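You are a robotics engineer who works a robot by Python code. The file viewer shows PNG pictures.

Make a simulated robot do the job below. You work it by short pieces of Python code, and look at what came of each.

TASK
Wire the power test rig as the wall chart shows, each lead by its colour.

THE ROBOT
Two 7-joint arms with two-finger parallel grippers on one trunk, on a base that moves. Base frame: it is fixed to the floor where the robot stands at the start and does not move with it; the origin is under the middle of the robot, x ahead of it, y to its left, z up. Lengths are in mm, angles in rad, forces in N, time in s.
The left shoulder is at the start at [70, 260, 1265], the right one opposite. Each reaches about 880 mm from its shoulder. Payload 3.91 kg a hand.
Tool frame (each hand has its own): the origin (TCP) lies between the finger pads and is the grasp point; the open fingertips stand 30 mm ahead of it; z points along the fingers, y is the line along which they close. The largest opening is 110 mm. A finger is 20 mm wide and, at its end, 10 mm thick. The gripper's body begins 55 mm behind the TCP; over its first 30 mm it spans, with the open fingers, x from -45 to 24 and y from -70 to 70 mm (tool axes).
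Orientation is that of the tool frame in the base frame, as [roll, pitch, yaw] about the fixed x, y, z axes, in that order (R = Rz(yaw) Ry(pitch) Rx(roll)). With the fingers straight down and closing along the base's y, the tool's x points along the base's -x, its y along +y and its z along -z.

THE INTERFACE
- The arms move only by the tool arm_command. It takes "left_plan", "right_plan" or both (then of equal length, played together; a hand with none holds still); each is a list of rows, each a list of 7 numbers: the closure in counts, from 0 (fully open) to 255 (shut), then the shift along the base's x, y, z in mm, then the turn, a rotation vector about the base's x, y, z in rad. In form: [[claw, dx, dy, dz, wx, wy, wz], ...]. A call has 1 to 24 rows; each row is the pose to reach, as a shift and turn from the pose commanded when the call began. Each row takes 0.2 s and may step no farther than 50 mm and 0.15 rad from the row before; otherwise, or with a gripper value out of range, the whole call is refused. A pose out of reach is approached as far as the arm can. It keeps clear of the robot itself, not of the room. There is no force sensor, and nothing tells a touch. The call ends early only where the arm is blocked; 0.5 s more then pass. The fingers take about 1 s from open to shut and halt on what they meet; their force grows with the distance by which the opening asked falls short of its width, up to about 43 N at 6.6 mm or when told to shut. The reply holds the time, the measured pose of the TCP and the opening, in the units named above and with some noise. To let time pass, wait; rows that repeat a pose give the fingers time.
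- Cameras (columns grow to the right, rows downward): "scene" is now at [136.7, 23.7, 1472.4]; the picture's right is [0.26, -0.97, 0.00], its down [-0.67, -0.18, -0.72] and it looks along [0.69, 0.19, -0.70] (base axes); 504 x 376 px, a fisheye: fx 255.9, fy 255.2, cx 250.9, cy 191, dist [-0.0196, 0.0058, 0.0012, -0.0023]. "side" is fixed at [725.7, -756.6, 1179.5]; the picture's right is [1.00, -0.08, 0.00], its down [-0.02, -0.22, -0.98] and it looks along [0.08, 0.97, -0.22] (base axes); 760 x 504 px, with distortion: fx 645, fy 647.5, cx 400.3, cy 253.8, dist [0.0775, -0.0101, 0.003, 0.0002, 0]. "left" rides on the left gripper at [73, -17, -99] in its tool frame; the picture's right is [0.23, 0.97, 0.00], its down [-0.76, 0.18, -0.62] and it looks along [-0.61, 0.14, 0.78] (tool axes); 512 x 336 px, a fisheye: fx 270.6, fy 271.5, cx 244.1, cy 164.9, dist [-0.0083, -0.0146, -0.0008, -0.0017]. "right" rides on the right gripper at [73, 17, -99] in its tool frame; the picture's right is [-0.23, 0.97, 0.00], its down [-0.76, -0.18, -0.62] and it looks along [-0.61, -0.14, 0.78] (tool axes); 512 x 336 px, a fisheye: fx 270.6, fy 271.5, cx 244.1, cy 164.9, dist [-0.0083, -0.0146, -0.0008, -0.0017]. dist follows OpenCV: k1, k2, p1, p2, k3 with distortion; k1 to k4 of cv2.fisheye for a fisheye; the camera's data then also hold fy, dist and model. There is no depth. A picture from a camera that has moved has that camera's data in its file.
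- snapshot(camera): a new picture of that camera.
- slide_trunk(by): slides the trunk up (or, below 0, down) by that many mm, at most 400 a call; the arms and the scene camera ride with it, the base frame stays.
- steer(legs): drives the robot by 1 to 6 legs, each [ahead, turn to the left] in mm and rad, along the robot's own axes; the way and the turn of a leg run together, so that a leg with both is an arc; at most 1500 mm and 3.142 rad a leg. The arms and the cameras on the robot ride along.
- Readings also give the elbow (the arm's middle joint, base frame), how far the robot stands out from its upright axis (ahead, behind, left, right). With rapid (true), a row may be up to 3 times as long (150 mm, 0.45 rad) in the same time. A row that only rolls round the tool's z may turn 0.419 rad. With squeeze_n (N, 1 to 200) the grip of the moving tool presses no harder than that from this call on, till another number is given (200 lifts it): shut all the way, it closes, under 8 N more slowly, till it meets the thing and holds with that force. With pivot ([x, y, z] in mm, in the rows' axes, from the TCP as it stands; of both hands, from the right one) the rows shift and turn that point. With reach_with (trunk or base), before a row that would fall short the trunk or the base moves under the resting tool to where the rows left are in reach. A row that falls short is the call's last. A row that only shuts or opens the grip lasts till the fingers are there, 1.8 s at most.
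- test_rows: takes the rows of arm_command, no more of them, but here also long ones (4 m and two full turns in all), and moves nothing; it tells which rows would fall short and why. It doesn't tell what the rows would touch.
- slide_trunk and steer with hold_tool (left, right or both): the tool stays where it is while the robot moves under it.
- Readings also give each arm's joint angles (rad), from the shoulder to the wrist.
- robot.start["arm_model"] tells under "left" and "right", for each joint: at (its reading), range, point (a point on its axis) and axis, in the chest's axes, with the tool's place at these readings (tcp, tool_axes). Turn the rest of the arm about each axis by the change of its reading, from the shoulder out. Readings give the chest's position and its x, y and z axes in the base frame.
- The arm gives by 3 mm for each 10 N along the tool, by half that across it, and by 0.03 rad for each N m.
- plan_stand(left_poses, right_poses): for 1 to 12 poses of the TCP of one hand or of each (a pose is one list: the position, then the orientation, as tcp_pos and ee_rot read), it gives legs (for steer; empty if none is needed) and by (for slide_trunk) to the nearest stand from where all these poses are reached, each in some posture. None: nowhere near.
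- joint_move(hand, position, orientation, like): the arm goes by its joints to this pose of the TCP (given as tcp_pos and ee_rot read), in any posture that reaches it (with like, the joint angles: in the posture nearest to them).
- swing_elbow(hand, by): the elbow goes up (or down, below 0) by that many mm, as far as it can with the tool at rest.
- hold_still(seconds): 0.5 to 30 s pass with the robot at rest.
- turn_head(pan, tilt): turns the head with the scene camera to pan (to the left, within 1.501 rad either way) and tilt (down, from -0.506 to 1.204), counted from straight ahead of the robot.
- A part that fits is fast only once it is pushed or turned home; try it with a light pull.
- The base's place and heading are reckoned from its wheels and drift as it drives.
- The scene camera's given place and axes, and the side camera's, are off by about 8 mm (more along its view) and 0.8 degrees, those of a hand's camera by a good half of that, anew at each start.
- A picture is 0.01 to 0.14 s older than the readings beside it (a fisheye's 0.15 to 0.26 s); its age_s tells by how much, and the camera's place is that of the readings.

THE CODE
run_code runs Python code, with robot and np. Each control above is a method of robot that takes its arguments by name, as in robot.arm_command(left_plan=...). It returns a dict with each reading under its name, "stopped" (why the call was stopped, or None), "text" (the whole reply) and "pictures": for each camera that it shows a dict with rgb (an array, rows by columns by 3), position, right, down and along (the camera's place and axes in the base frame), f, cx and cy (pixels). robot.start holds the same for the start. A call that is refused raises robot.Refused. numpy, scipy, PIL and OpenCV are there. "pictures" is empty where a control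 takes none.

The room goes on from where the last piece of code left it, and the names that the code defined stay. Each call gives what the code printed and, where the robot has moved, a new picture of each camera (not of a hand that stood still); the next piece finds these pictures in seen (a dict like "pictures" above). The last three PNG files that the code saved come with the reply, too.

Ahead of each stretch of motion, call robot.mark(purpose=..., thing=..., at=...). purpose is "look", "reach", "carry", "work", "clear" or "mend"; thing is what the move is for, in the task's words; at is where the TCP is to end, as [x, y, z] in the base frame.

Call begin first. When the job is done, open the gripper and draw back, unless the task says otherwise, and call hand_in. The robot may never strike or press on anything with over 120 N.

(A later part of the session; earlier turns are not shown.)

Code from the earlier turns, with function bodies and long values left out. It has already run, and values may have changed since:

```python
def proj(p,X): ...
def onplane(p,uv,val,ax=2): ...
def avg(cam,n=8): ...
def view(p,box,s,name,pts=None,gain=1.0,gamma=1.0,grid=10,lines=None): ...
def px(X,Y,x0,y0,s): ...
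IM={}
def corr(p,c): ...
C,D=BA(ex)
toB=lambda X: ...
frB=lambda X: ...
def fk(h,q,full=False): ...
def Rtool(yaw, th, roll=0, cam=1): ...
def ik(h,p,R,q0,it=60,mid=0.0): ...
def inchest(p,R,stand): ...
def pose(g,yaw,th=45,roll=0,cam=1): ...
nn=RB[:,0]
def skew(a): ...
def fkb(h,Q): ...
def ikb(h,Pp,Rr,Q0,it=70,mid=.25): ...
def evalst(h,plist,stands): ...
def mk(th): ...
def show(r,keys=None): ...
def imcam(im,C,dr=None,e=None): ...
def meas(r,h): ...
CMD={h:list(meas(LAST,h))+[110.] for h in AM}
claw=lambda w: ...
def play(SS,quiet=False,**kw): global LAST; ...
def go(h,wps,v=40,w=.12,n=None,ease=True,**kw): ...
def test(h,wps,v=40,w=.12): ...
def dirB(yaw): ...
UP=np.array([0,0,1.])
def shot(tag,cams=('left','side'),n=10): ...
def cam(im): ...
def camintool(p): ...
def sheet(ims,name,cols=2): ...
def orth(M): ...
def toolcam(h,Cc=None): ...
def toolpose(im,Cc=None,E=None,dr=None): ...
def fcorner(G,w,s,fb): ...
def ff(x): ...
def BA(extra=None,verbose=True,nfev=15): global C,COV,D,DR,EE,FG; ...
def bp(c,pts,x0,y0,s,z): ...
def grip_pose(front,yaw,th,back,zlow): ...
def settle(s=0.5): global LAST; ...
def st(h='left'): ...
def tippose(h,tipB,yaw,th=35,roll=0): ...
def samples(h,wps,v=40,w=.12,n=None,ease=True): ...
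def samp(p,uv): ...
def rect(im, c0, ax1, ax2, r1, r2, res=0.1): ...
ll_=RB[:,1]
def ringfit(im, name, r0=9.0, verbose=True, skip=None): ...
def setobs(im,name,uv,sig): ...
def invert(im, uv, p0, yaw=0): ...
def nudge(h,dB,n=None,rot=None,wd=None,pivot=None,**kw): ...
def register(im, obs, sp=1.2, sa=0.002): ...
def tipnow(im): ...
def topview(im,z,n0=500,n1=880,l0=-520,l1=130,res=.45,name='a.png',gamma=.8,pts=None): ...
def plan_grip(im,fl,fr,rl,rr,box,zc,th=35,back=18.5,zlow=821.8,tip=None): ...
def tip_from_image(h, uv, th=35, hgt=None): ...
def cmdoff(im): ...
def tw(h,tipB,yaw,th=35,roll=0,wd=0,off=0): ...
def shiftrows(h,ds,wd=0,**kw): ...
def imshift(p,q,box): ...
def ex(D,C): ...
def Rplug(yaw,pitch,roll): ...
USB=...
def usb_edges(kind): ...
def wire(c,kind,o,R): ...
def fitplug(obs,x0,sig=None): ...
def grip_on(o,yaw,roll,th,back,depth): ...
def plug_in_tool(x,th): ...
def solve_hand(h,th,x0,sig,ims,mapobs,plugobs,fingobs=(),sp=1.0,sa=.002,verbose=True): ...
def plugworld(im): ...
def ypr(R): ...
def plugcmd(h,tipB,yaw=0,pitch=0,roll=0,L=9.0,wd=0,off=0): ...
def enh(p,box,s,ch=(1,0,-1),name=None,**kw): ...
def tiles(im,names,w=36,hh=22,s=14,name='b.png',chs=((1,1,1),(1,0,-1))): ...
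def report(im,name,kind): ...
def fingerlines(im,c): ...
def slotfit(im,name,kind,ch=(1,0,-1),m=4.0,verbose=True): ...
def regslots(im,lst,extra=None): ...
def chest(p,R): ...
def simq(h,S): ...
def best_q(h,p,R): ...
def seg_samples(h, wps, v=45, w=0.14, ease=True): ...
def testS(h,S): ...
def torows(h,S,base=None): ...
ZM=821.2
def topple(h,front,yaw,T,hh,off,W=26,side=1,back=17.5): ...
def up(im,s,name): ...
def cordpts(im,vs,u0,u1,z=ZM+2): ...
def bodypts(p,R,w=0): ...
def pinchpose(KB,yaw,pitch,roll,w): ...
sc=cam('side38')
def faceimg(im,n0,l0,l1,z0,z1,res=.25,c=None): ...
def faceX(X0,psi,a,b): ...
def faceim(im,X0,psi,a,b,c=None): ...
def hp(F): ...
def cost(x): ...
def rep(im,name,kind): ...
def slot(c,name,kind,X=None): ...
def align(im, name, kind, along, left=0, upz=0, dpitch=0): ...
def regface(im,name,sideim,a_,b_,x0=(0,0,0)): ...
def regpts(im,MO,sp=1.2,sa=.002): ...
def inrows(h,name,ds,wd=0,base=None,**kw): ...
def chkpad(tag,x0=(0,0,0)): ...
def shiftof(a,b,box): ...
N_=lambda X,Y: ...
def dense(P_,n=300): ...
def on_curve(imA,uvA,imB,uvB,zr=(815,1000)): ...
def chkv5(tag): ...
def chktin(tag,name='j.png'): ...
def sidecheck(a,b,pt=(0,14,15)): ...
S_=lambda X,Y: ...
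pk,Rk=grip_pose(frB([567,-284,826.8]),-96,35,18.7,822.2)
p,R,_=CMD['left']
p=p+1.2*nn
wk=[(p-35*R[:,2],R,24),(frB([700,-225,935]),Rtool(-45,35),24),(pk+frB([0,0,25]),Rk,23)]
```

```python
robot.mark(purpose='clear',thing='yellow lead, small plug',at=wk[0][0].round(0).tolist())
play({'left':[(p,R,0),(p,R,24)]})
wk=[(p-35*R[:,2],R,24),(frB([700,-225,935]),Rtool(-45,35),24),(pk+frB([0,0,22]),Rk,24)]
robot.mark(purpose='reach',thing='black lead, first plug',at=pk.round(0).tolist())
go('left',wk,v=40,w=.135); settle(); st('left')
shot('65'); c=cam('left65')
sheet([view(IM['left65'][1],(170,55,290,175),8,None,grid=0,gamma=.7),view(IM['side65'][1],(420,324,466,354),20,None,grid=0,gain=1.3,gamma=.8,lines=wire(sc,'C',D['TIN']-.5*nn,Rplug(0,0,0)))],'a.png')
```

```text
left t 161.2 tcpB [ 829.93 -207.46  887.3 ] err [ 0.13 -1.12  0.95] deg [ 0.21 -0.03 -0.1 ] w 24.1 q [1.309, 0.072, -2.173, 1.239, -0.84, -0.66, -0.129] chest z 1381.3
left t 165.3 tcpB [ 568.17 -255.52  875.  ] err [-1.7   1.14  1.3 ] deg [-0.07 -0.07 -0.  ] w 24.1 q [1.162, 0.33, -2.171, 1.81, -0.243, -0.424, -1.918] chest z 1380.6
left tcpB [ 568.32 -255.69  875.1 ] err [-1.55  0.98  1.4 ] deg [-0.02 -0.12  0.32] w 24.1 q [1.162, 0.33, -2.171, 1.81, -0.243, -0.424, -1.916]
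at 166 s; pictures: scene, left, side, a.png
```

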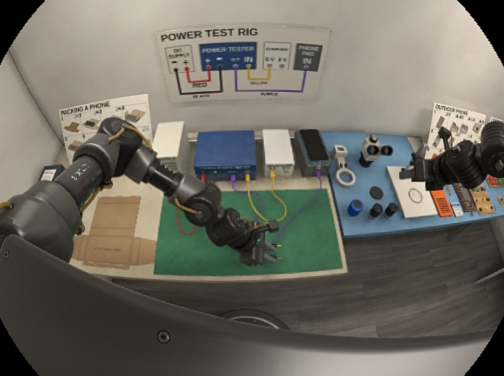

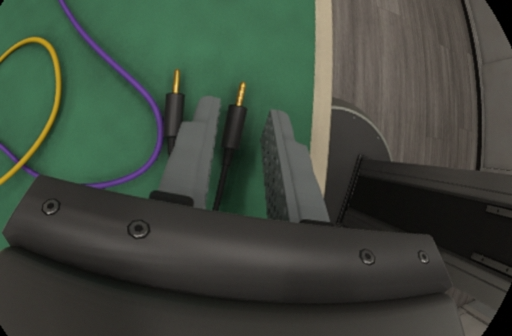

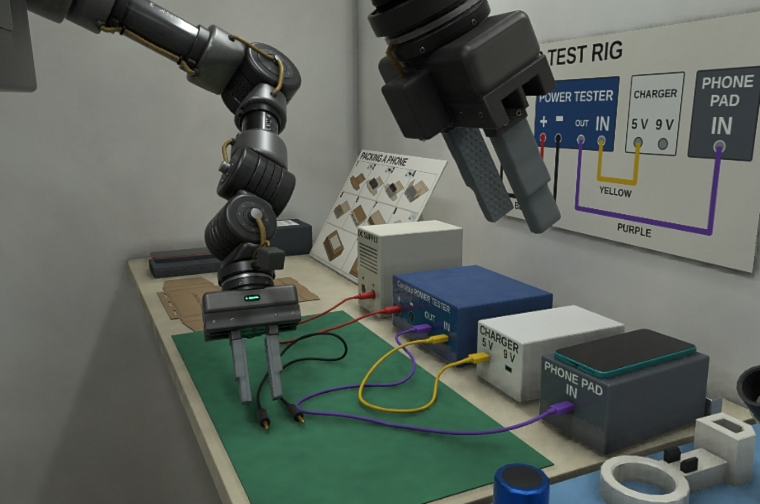

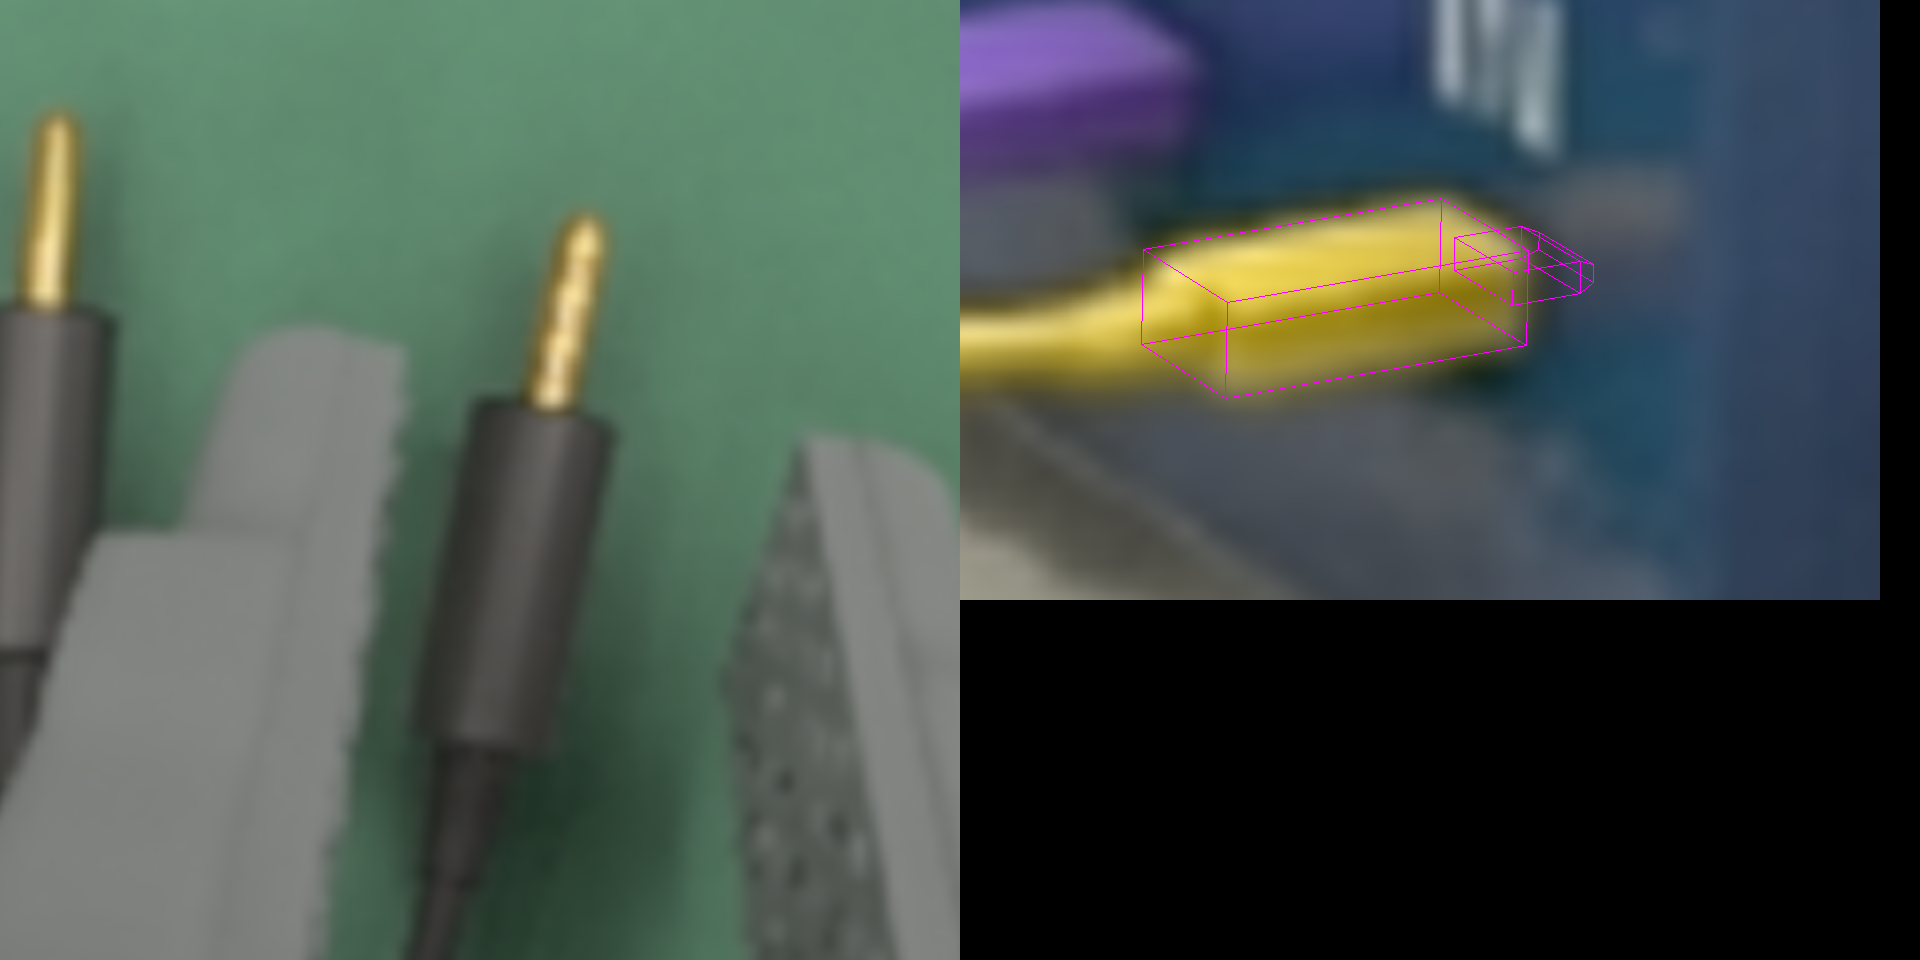

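```python
pg,Rg=plan_grip('left65',(474,393),(620,424),(407,730),(552,763),(170,55,8),827.0,zlow=822.4)
print(toB(pg-CMD['left'][0]))
go('left',[(pg+frB([0,0,9]),Rg,24),(pg,Rg,24)],n=4)
r=play({'left':[(pg,Rg,0)]})
shot('66'); c=cam('left66')
sheet([view(IM['left66'][1],(222,62,272,160),10,None,grid=0,gamma=.7),view(IM['side66'][1],(246,400,282,436),26,None,grid=0,gain=1.4,gamma=.8)],'a.png')
```

```text
front [ 567.63 -284.58  827.  ] yaw -96.42408447755281 len 26.426198187075286 width 11.483302902783928 11.359799643935478
cmd - true [ 0.59  0.33 -1.4 ]
[  1.41  -0.47 -23.2 ]
left t 166.9 tcpB [ 570.43 -256.87  851.9 ] err [-0.85  0.26  1.4 ] deg [-0.01 -0.03  0.1 ] w 24.1 q [1.119, 0.316, -2.18, 1.733, -0.209, -0.384, -1.965] chest z 1380.7
left t 167.7 tcpB [ 569.32 -256.42  852.9 ] err [-1.96  0.72  2.4 ] deg [-0.31 -0.09  0.11] w 10.4 q [1.119, 0.319, -2.18, 1.733, -0.208, -0.382, -1.967] chest z 1380.5
at 168 s; pictures: scene, left, side, a.png
```

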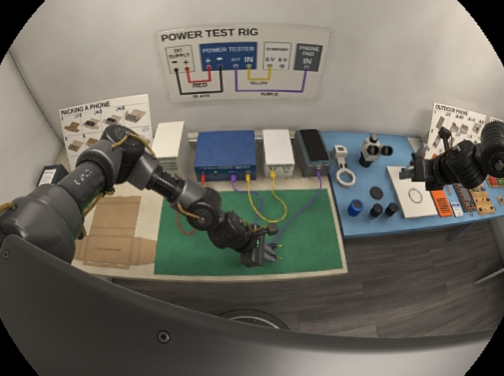

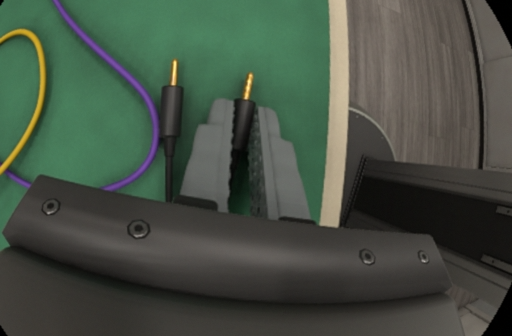

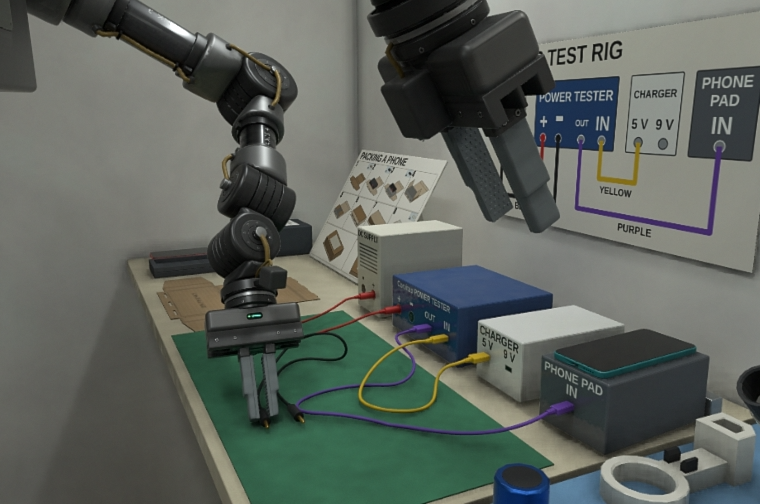

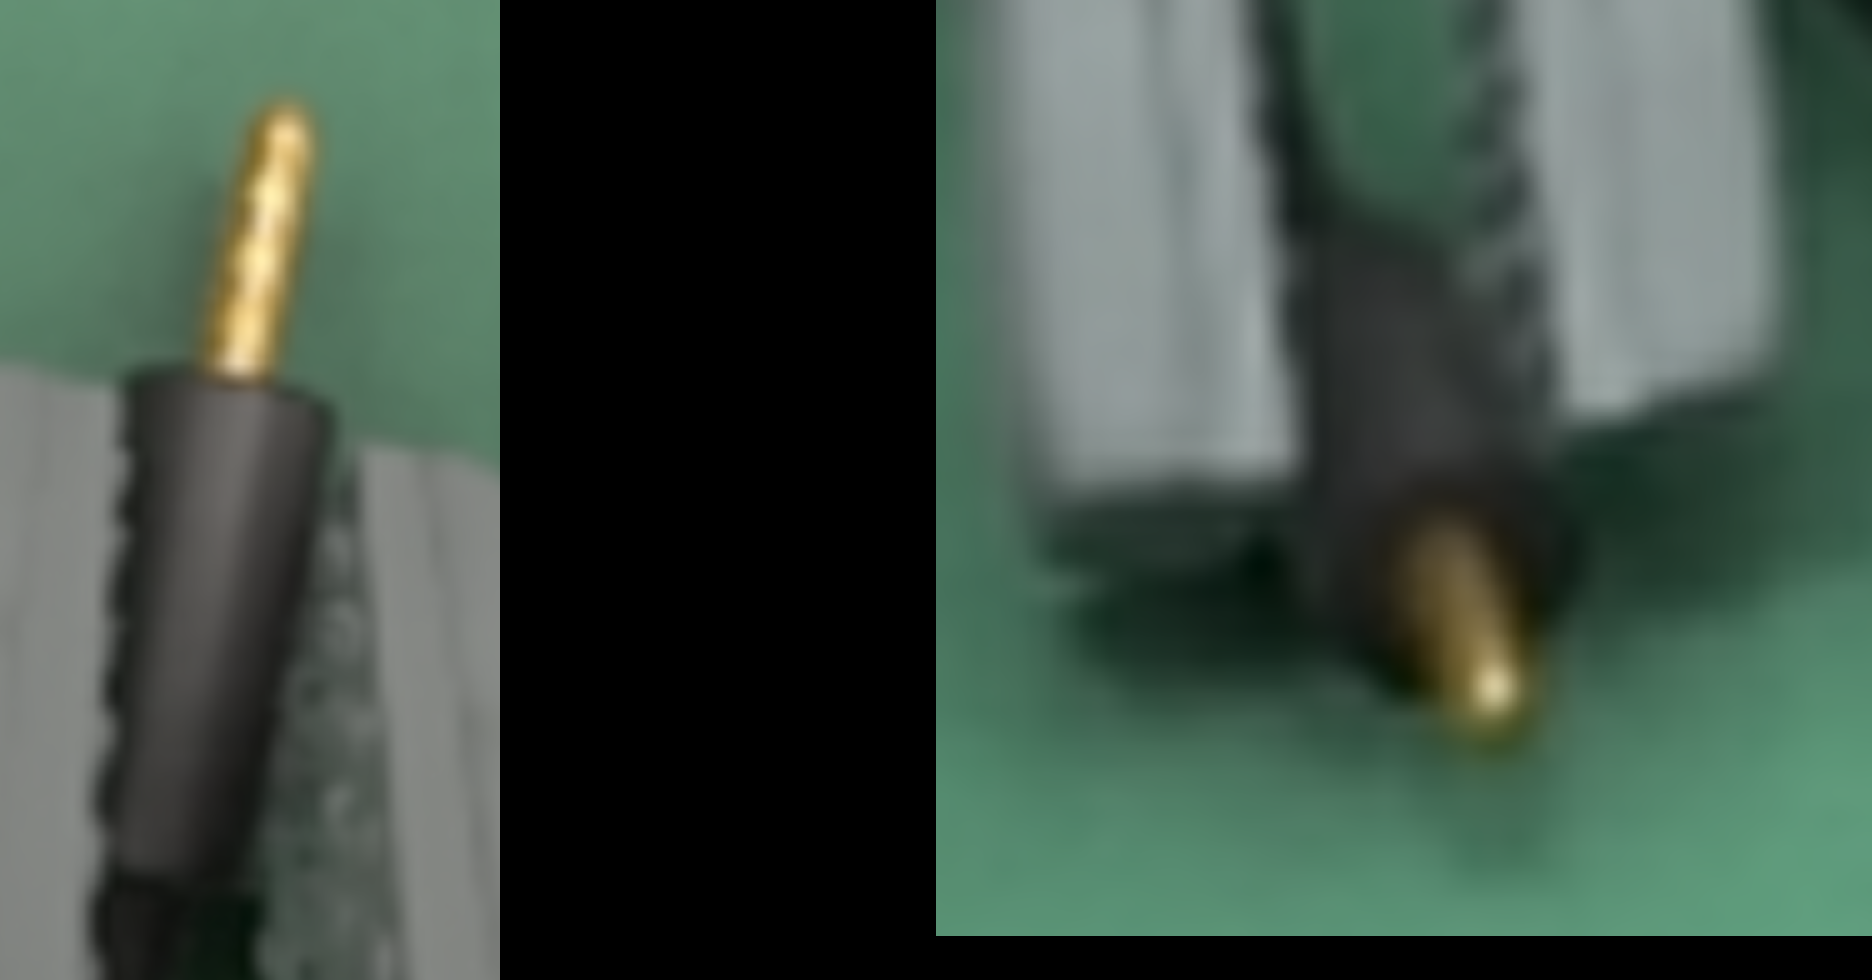

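```python
USB['B']=dict(W=11.7,T=11.7,L=25.7,w=4,t=4,l=16.1,c=1.0,cl=2.0)
Bh=(222,62,10); Bs=(246,400,26)
POh=[((16.1,0,0),(288,97)),((0,5.85,0),(128,368)),((0,-5.85,0),(337,405)),((-25.7,-5.85,0),(240,890))]
PO=[('left66',P_,px(*q,*Bh),.5) for P_,q in POh]+[('side66',(15.6,0,0),px(1495-936,705,*Bs),.5),('side66',(0,0,0),px(1440-936,570,*Bs),.5)]
FO=[('side66',1,1,px(1305-936,482,*Bs),.5),('side66',-1,1,px(1563-936,432,*Bs),.5)]
solve_hand('left',35,[27.5,0,-25.4,0,1.5,0],[5,.3,1.5,.7,3,.01],['left66'],[],PO,FO)
PO66,FO66=PO,FO
o_,R_=plugworld('left66'); print('above mat',toB(o_)[2]-ZM,ypr(R_))
smB=toB(D['Sm'])
wb=[(CMD['left'][0]+frB([2,2,28]),CMD['left'][1],0),(frB([630,-232,965]),Rtool(-80,35),0),(frB([705,-125,1030]),Rtool(-48,35),0),(frB([768,35,1020]),Rtool(-14,35),0),(frB([790,84,930]),Rtool(-1,35),0),plugcmd('left',smB+[-8,0,0],L=16.1,off=frB([1,0.5,-.5]))]
test('left',wb,42,.13); print(np.round(simq('left',samples('left',wb,42,.13))[-1][0],2))
```

```text
in hand [ 26.98   0.16 -23.4   -0.17   3.6    0.  ] +- [0.17 0.15 0.57 0.45 2.   0.01] 
 res [ 0.5 -0.  -1.2 -0.6  0.4  1.3  0.8 -0.1  0.2  0.3  0.3  0.3 -1.1 -1.   0.1 -0.7]
  left66 [ 0.09 -0.    1.23] [-0.  0. -0.]
above mat 7.38279945071281 [-96.49   3.86   0.19]
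18 every row is in reach
[ 0.97  0.95 -1.68  1.68 -0.5  -0.78 -0.98]
at 168 s; pictures: scene, side
```

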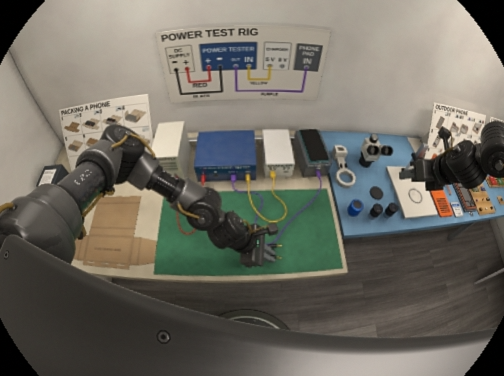

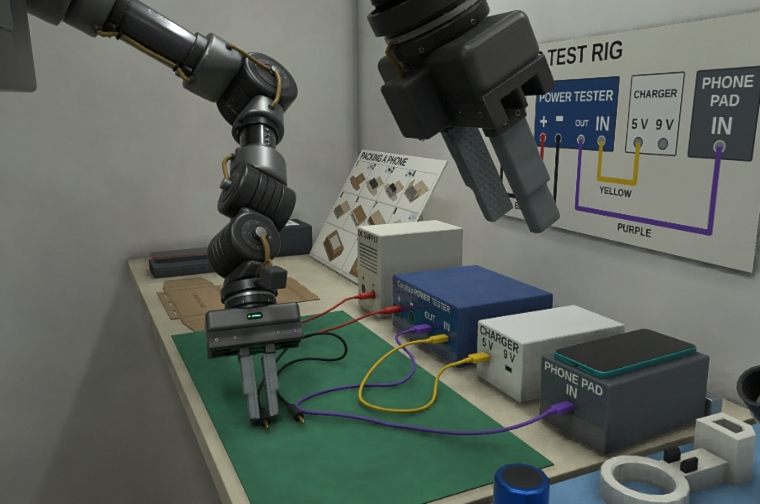

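```python
robot.mark(purpose='carry',thing='black lead, first plug to DC supply minus',at=wb[-1][0].round(0).tolist())
go('left',wb,v=42,w=.13); settle(); st('left')
shot('67',cams=('left','side','scene'))
im='left67'; o_,R_,d=rep(im,'Sm','B'); c=cam(im)
sheet([view(IM[im][1],(215,35,290,160),8,None,grid=0,gamma=.7),view(IM['side67'][1],(322,272,382,312),22,None,grid=0,gain=1.3,gamma=.8)],'a.png') if False else None
sheet([view(IM[im][1],(215,35,290,160),8,None,grid=0,gamma=.7),view(IM['side67'][1],(328,274,378,310),19,None,grid=0,gain=1.3,gamma=.8)],'a.png')
topview('scene67',ZM+4,500,880,-420,160,.4,'b.png')
```

```text
left t 171.8 tcpB [803.86  88.32 882.9 ] err [-1.25  0.62 -0.76] deg [0.07 0.06 0.19] w 10.4 q [1.241, 0.885, -2.114, 1.7, -0.4, -0.733, -0.778] chest z 1379.0
left tcpB [803.93  87.96 883.1 ] err [-1.18  0.27 -0.56] deg [0.07 0.06 0.08] w 10.4 q [1.241, 0.885, -2.114, 1.7, -0.4, -0.733, -0.777]
nose - socket (along, left, up) [-7.24 -0.12 -0.91] ypr [0.19 0.01 0.08]
at 172 s; pictures: scene, left, side, a.png, b.png
```

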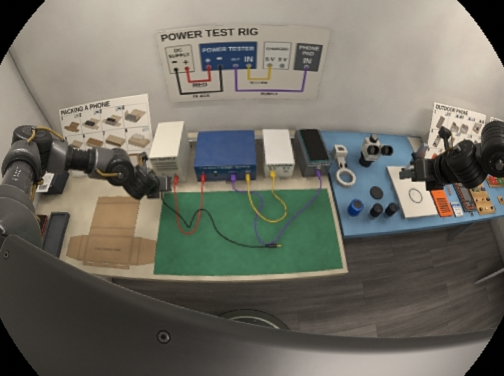

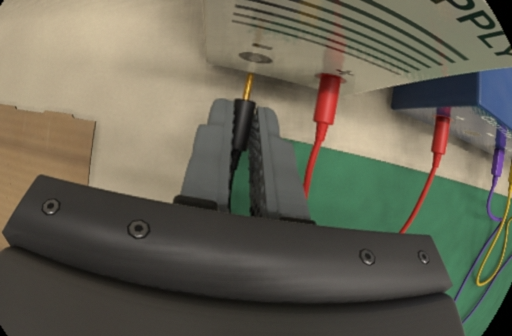

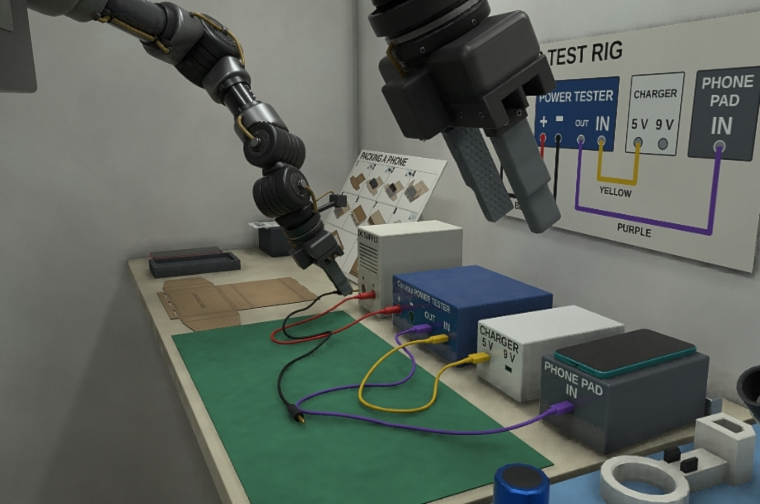

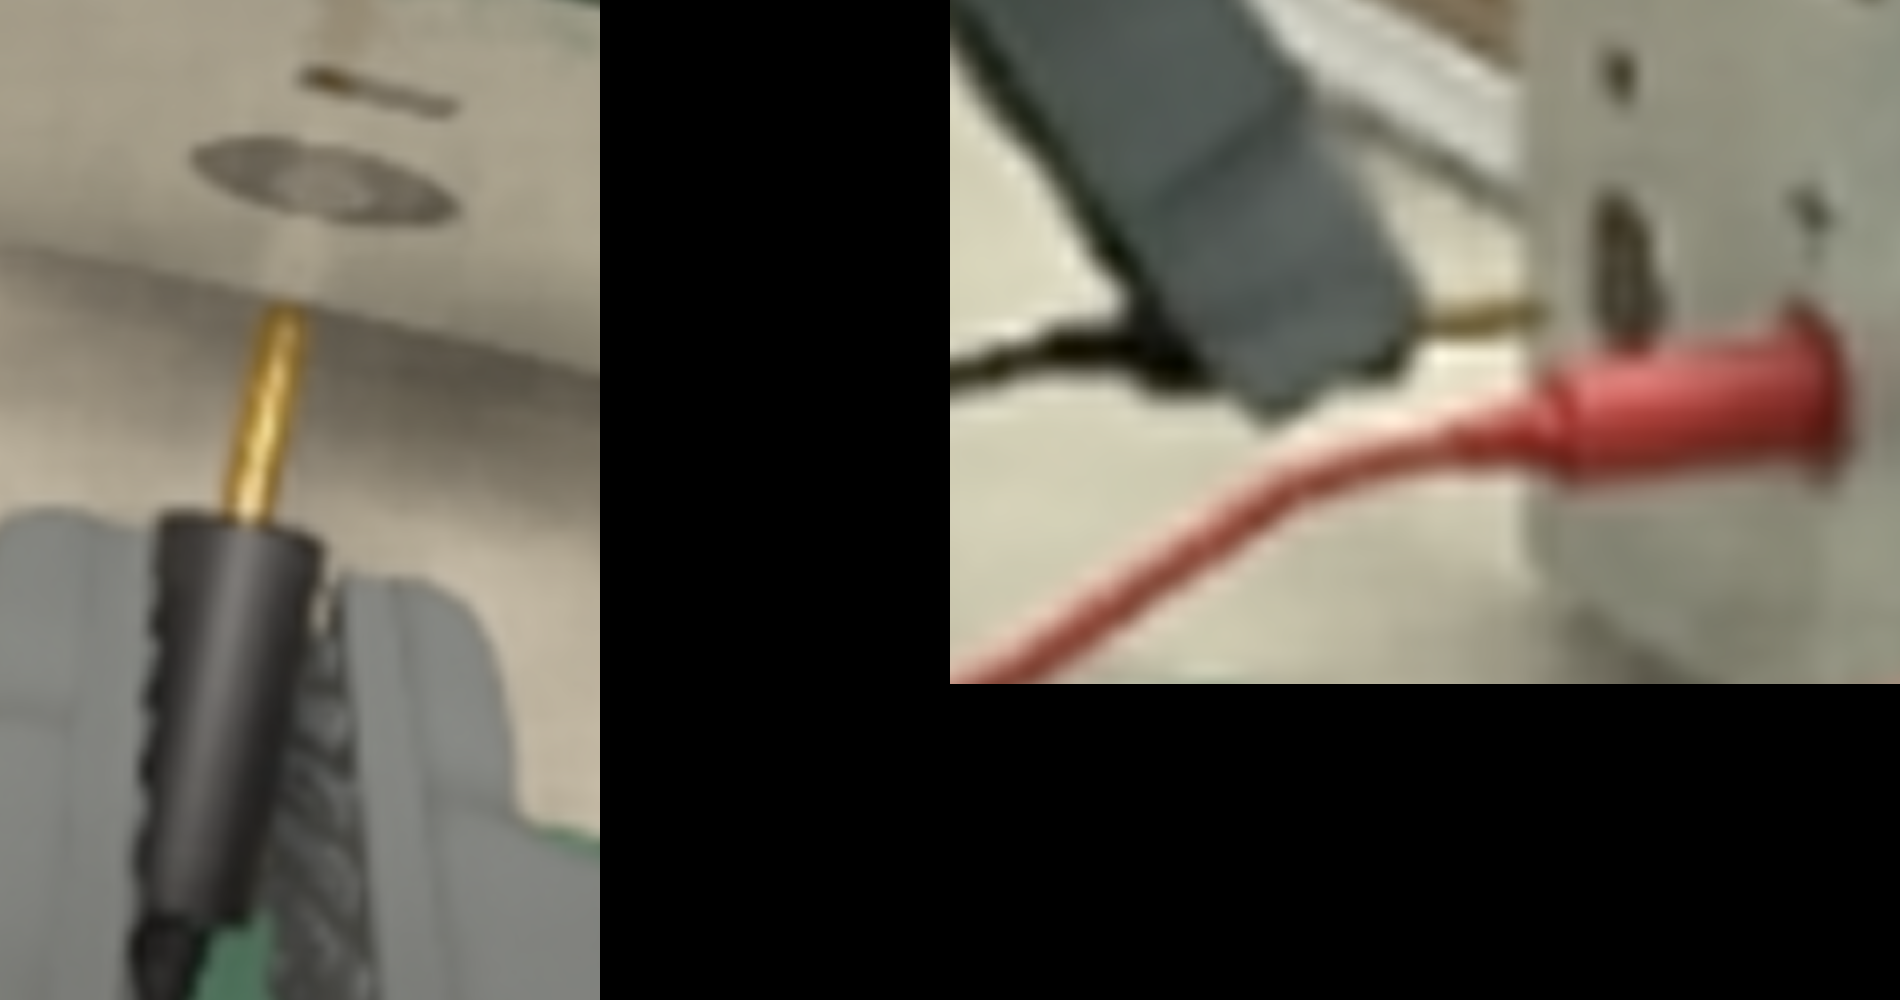

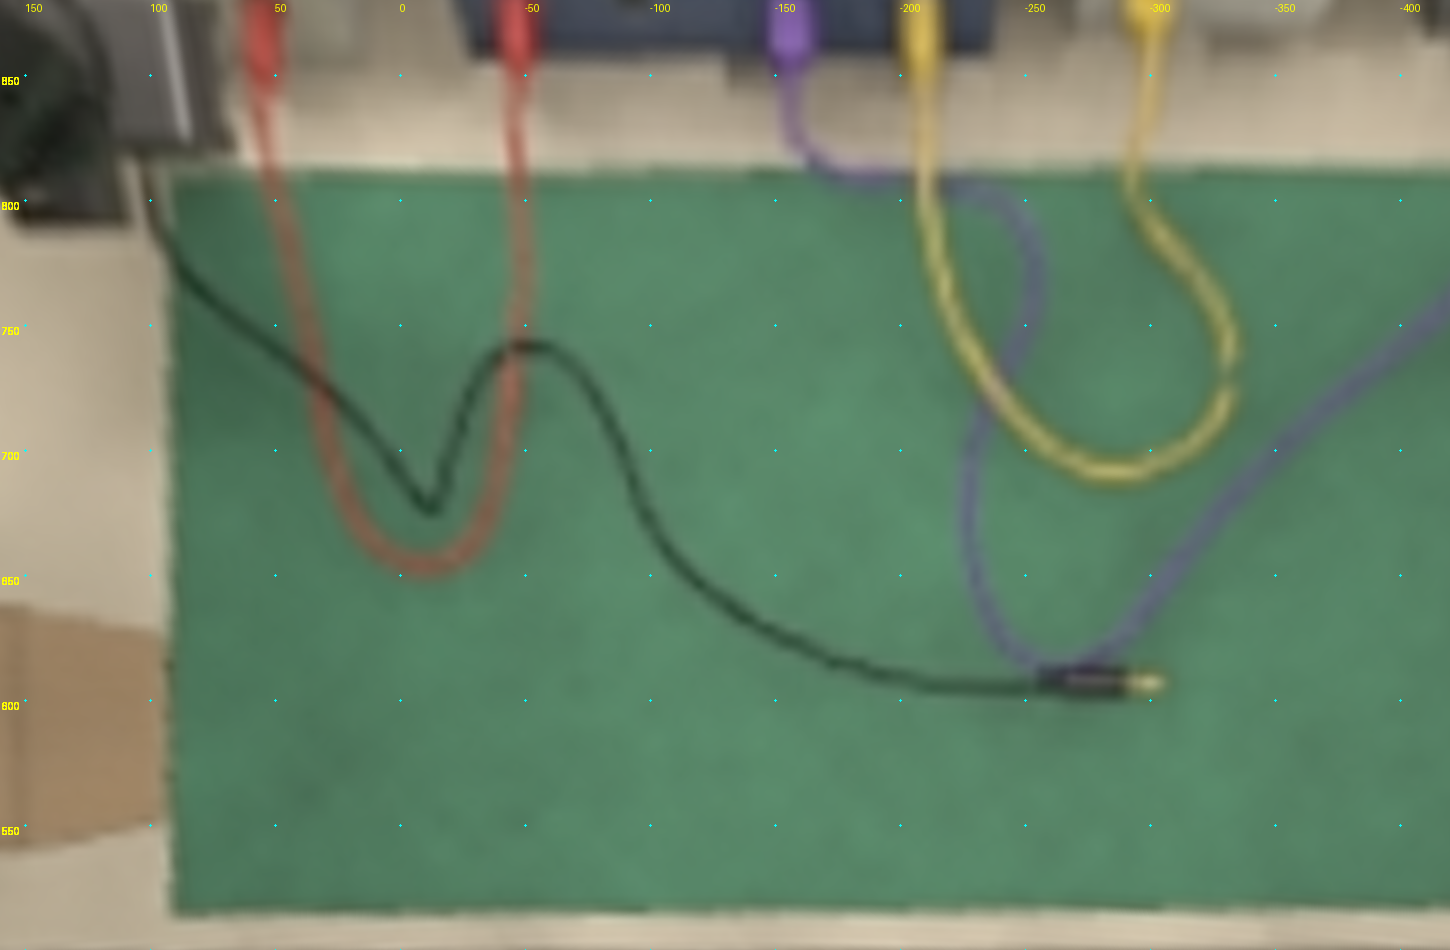

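```python
uv=ringfit('left67','Sm',9.0)
Bs2=(328,274,19); Bh2=(215,35,8)
PO=PO66+[('left67',P_,px(*q,*Bh),.5) for P_,q in POh]+[('side67',(16.1,0,0),px(598,314,*Bs2),.4),('side67',(9.5,0,0),px(520,323,*Bs2),.35),('side67',(-36,0,0),px(90,347,*Bs2),.4)]
solve_hand('left',35,[27.5,0,-24.5,0,2.5,0],[5,.3,2,.7,3,.01],['left66','left67'],[('left67','Sm',uv,.2)],PO,FO66)
im='left67'; o_,R_,d=rep(im,'Sm','B'); c=cam(im); t,R=toolpose(im); print('cmd-true',toB(CMD['left'][0]-t),'reading-true',toB(IM[im][1]['tcp'][0]-t))
def ring(c,name,r): return [proj(c,[D[name]+r*np.cos(a)*ll_+r*np.sin(a)*UP for a in np.linspace(0,2*np.pi,25)])]
def axis(c,o,R): return [proj(c,[o+R[:,0]*x for x in (-36,0,16.1)])]+[proj(c,[o+R@[x,5.85*np.cos(a),5.85*np.sin(a)] for a in np.linspace(0,2*np.pi,25)]) for x in(0,-25.7)]
sheet([view(IM[im][1],(215,35,290,160),7,None,grid=0,gamma=.7,lines=ring(c,'Sm',9)+axis(c,o_,R_)),view(IM['side67'][1],(328,274,378,310),19,None,grid=0,gain=1.3,gamma=.8,lines=ring(sc,'Sm',9)+axis(sc,o_,R_)+fingerlines(im,sc))],'a.png')
```

```text
left67 Sm uv [254.97  57.59] shift l,z [-0.65  1.76] r [ 9.   -0.09  0.08] res 0.13
in hand [ 27.01   0.21 -23.33  -0.45   1.18  -0.  ] +- [0.13 0.11 0.44 0.35 1.02 0.01] 
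 res [ 0.1 -0.4  0.2  0.4 -1.4 -0.8  0.3  1.2  0.7  0.   0.2  1.2  0.3 -0.   0.2  0.4 -1.4 -0.8  0.3  1.2  0.7  0.   0.4 -0.7  2.8 -1.3  1.   0.7 -1.1
 -1.2  0.  -0.9]
  left66 [0.1  0.05 1.13] [-0.  0. -0.]
  left67 [-0.86  0.26  0.18] [-0.02 -0.03  0.  ]
nose - socket (along, left, up) [-7.72  0.66 -1.78] ypr [-0.09 -2.43  0.08]
cmd-true [ 0.73 -0.01  0.66] reading-true [-0.45  0.25  0.11]
at 172 s; pictures: a.png
```

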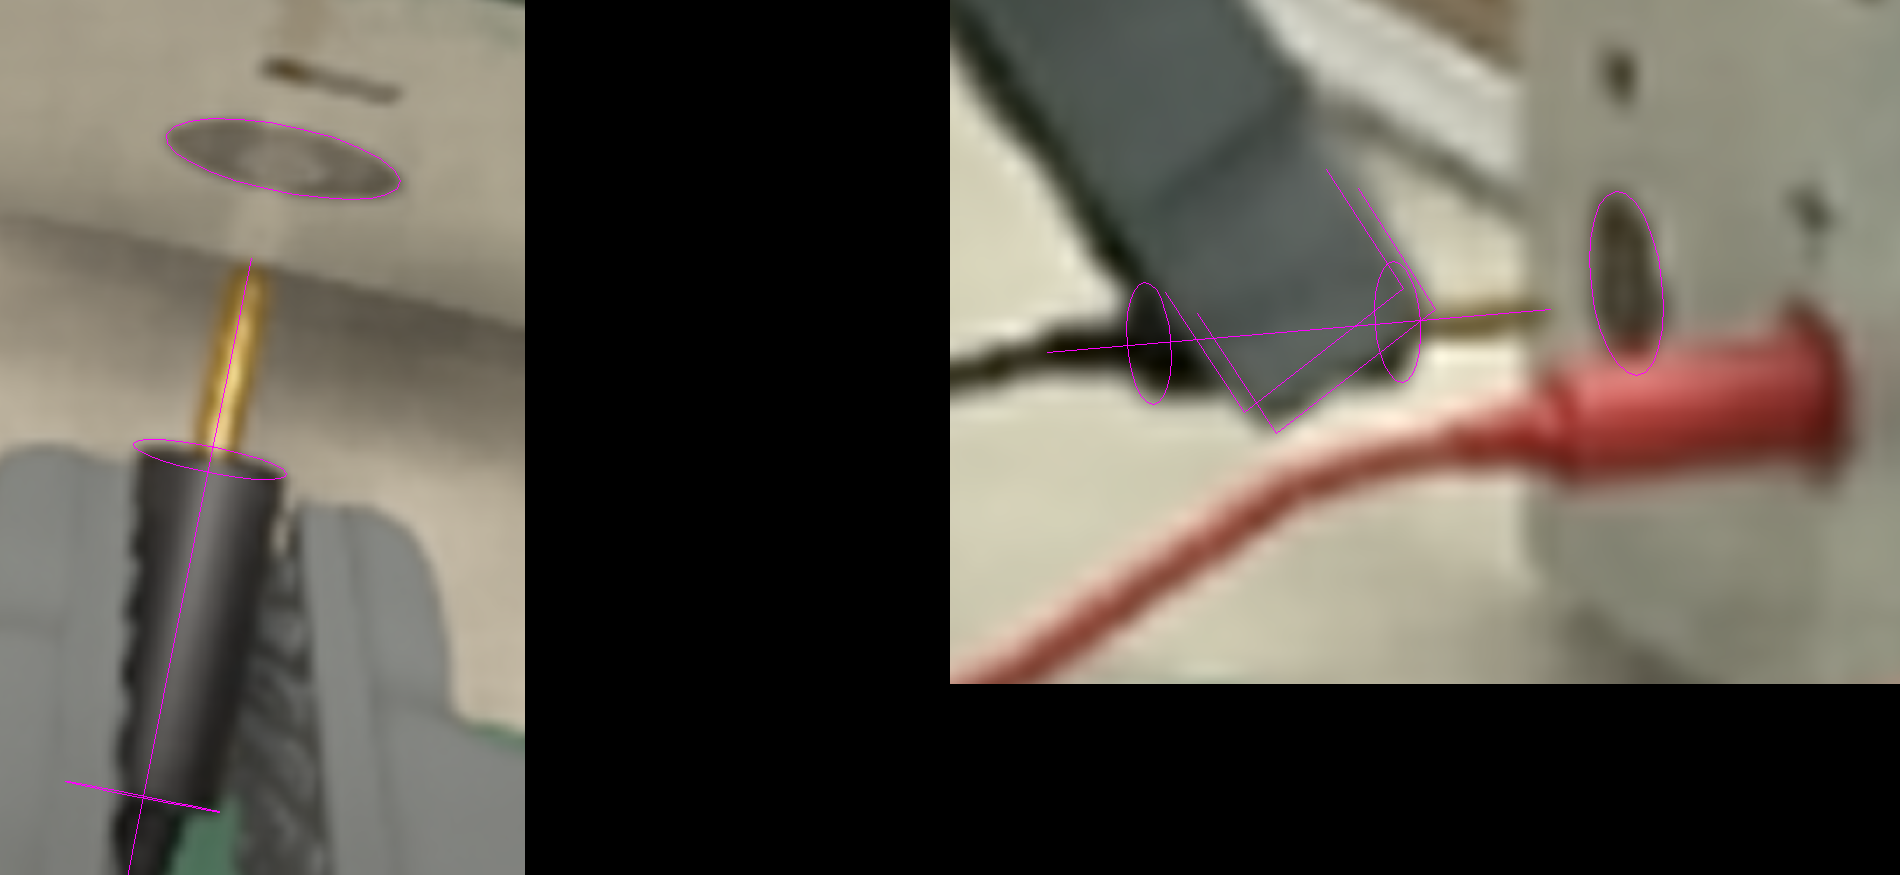

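```python
wa=align('left67','Sm','B',0,0,0.3); print(toB(wa[0]-CMD['left'][0]))
robot.mark(purpose='work',thing='black lead, first plug into DC supply minus',at=(wa[0]+16*nn).round(0).tolist())
inrows('left','Sm',[(-5.5,0,0),(-3,0,0),(-.5,0,0),(3,0,0),(7,0,0)],base=wa)
settle(); st('left'); shot('68')
def chkb(tag,name,sbox,ring_=True):
    im='left'+tag; EE[im]=np.zeros(6)
    o_,R_,d=rep(im,name,'B'); c=cam(im); t,R=toolpose(im); print('cmd-true',toB(CMD['left'][0]-t),'reading-true',toB(IM[im][1]['tcp'][0]-t))
    sheet([view(IM[im][1],(220,60,276,114),14,None,grid=0,gamma=.7),view(IM[im][1],(220,60,276,114),14,None,grid=0,gamma=.7,lines=ring(c,name,9)+axis(c,o_,R_)),view(IM['side'+tag][1],sbox,16,None,grid=0,gain=1.3,gamma=.8),view(IM['side'+tag][1],sbox,16,None,grid=0,gain=1.3,gamma=.8,lines=ring(sc,name,9)+axis(sc,o_,R_))],'k.png')
chkb('68','Sm',(332,274,380,310))
```

```text
[ 6.67 -0.69  0.29]
left t 173.7 tcpB [816.22  87.91 884.6 ] err [-2.56  0.91  0.65] deg [ 0.21 -0.03  0.2 ] w 10.4 q [1.23, 0.876, -2.114, 1.674, -0.347, -0.75, -0.812] chest z 1379.0
left tcpB [816.45  87.93 884.6 ] err [-2.33  0.93  0.65] deg [ 0.21 -0.03  0.2 ] w 10.4 q [1.23, 0.876, -2.114, 1.674, -0.347, -0.749, -0.812]
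nose - socket (along, left, up) [5.8  0.21 0.53] ypr [-0.    0.05  0.11]
cmd-true [ 1.95 -0.17  0.47] reading-true [-0.38  0.75  1.12]
at 174 s; pictures: scene, left, side, k.png
```

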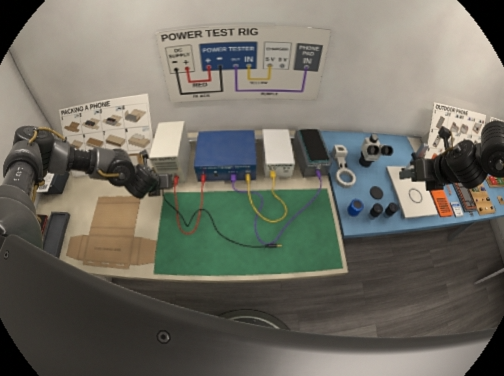

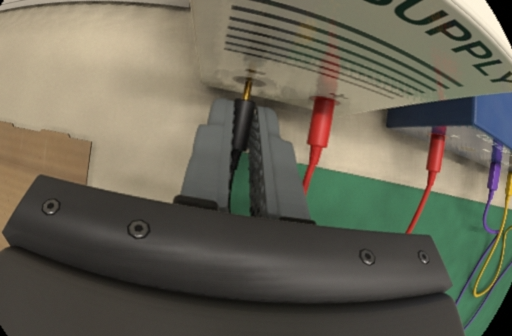

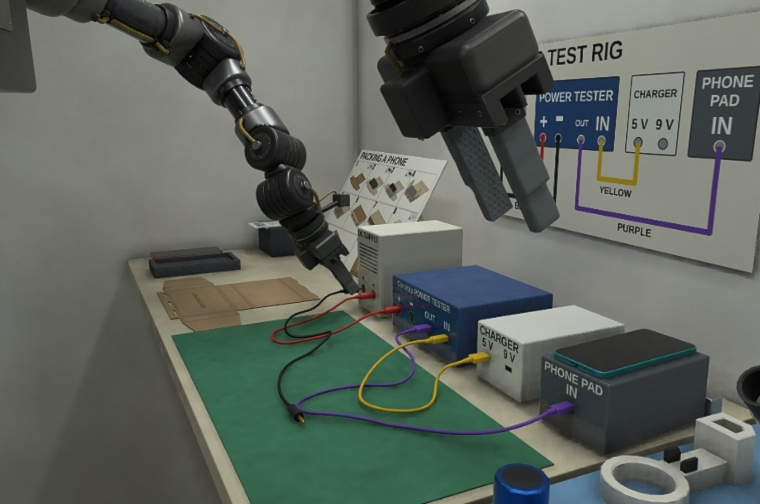

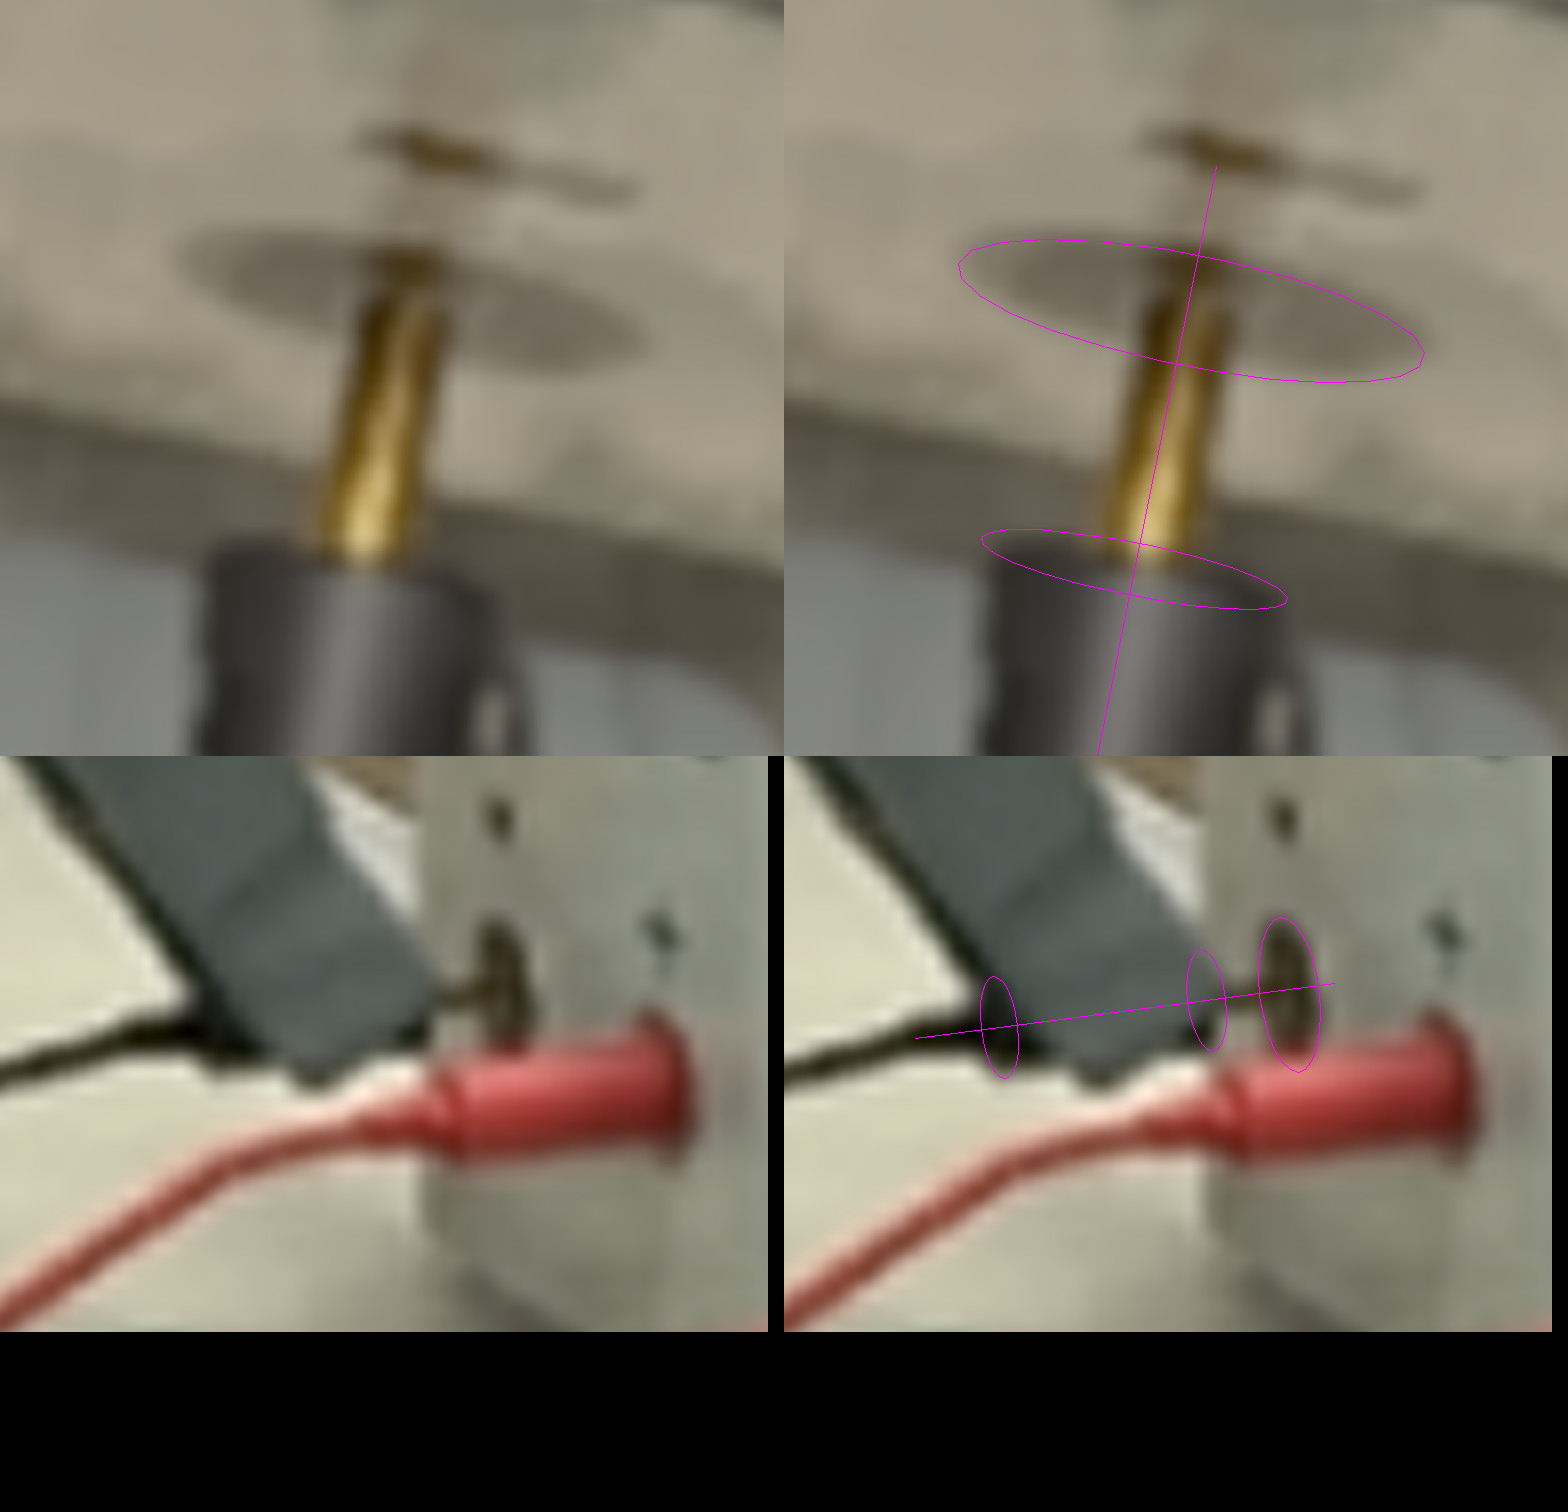

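```python
inrows('left','Sm',[(3.5,0,0),(7.5,0,-.1),(11.5,0,-.2),(14.3,0,-.3)])
settle(); st('left'); shot('69'); chkb('69','Sm',(332,274,380,310)); print('supply shift px',shiftof('side58','side69',(380,226,462,262)))
```

```text
left t 175.3 tcpB [826.92  88.19 884.4 ] err [-6.16  1.19  0.75] deg [0.11 0.31 0.08] w 10.4 q [1.236, 0.864, -2.101, 1.632, -0.367, -0.712, -0.812] chest z 1378.9
left tcpB [826.92  88.19 884.4 ] err [-6.16  1.19  0.75] deg [0.21 0.32 0.14] w 10.4 q [1.236, 0.862, -2.101, 1.632, -0.367, -0.712, -0.812]
nose - socket (along, left, up) [16.9   1.    1.38] ypr [-0.05 -0.33  0.12]
cmd-true [ 4.99 -1.   -0.97] reading-true [-1.17  0.19 -0.22]
supply shift px (array([-0.55,  0.08]), 1.0)
at 176 s; pictures: scene, left, side, k.png
```

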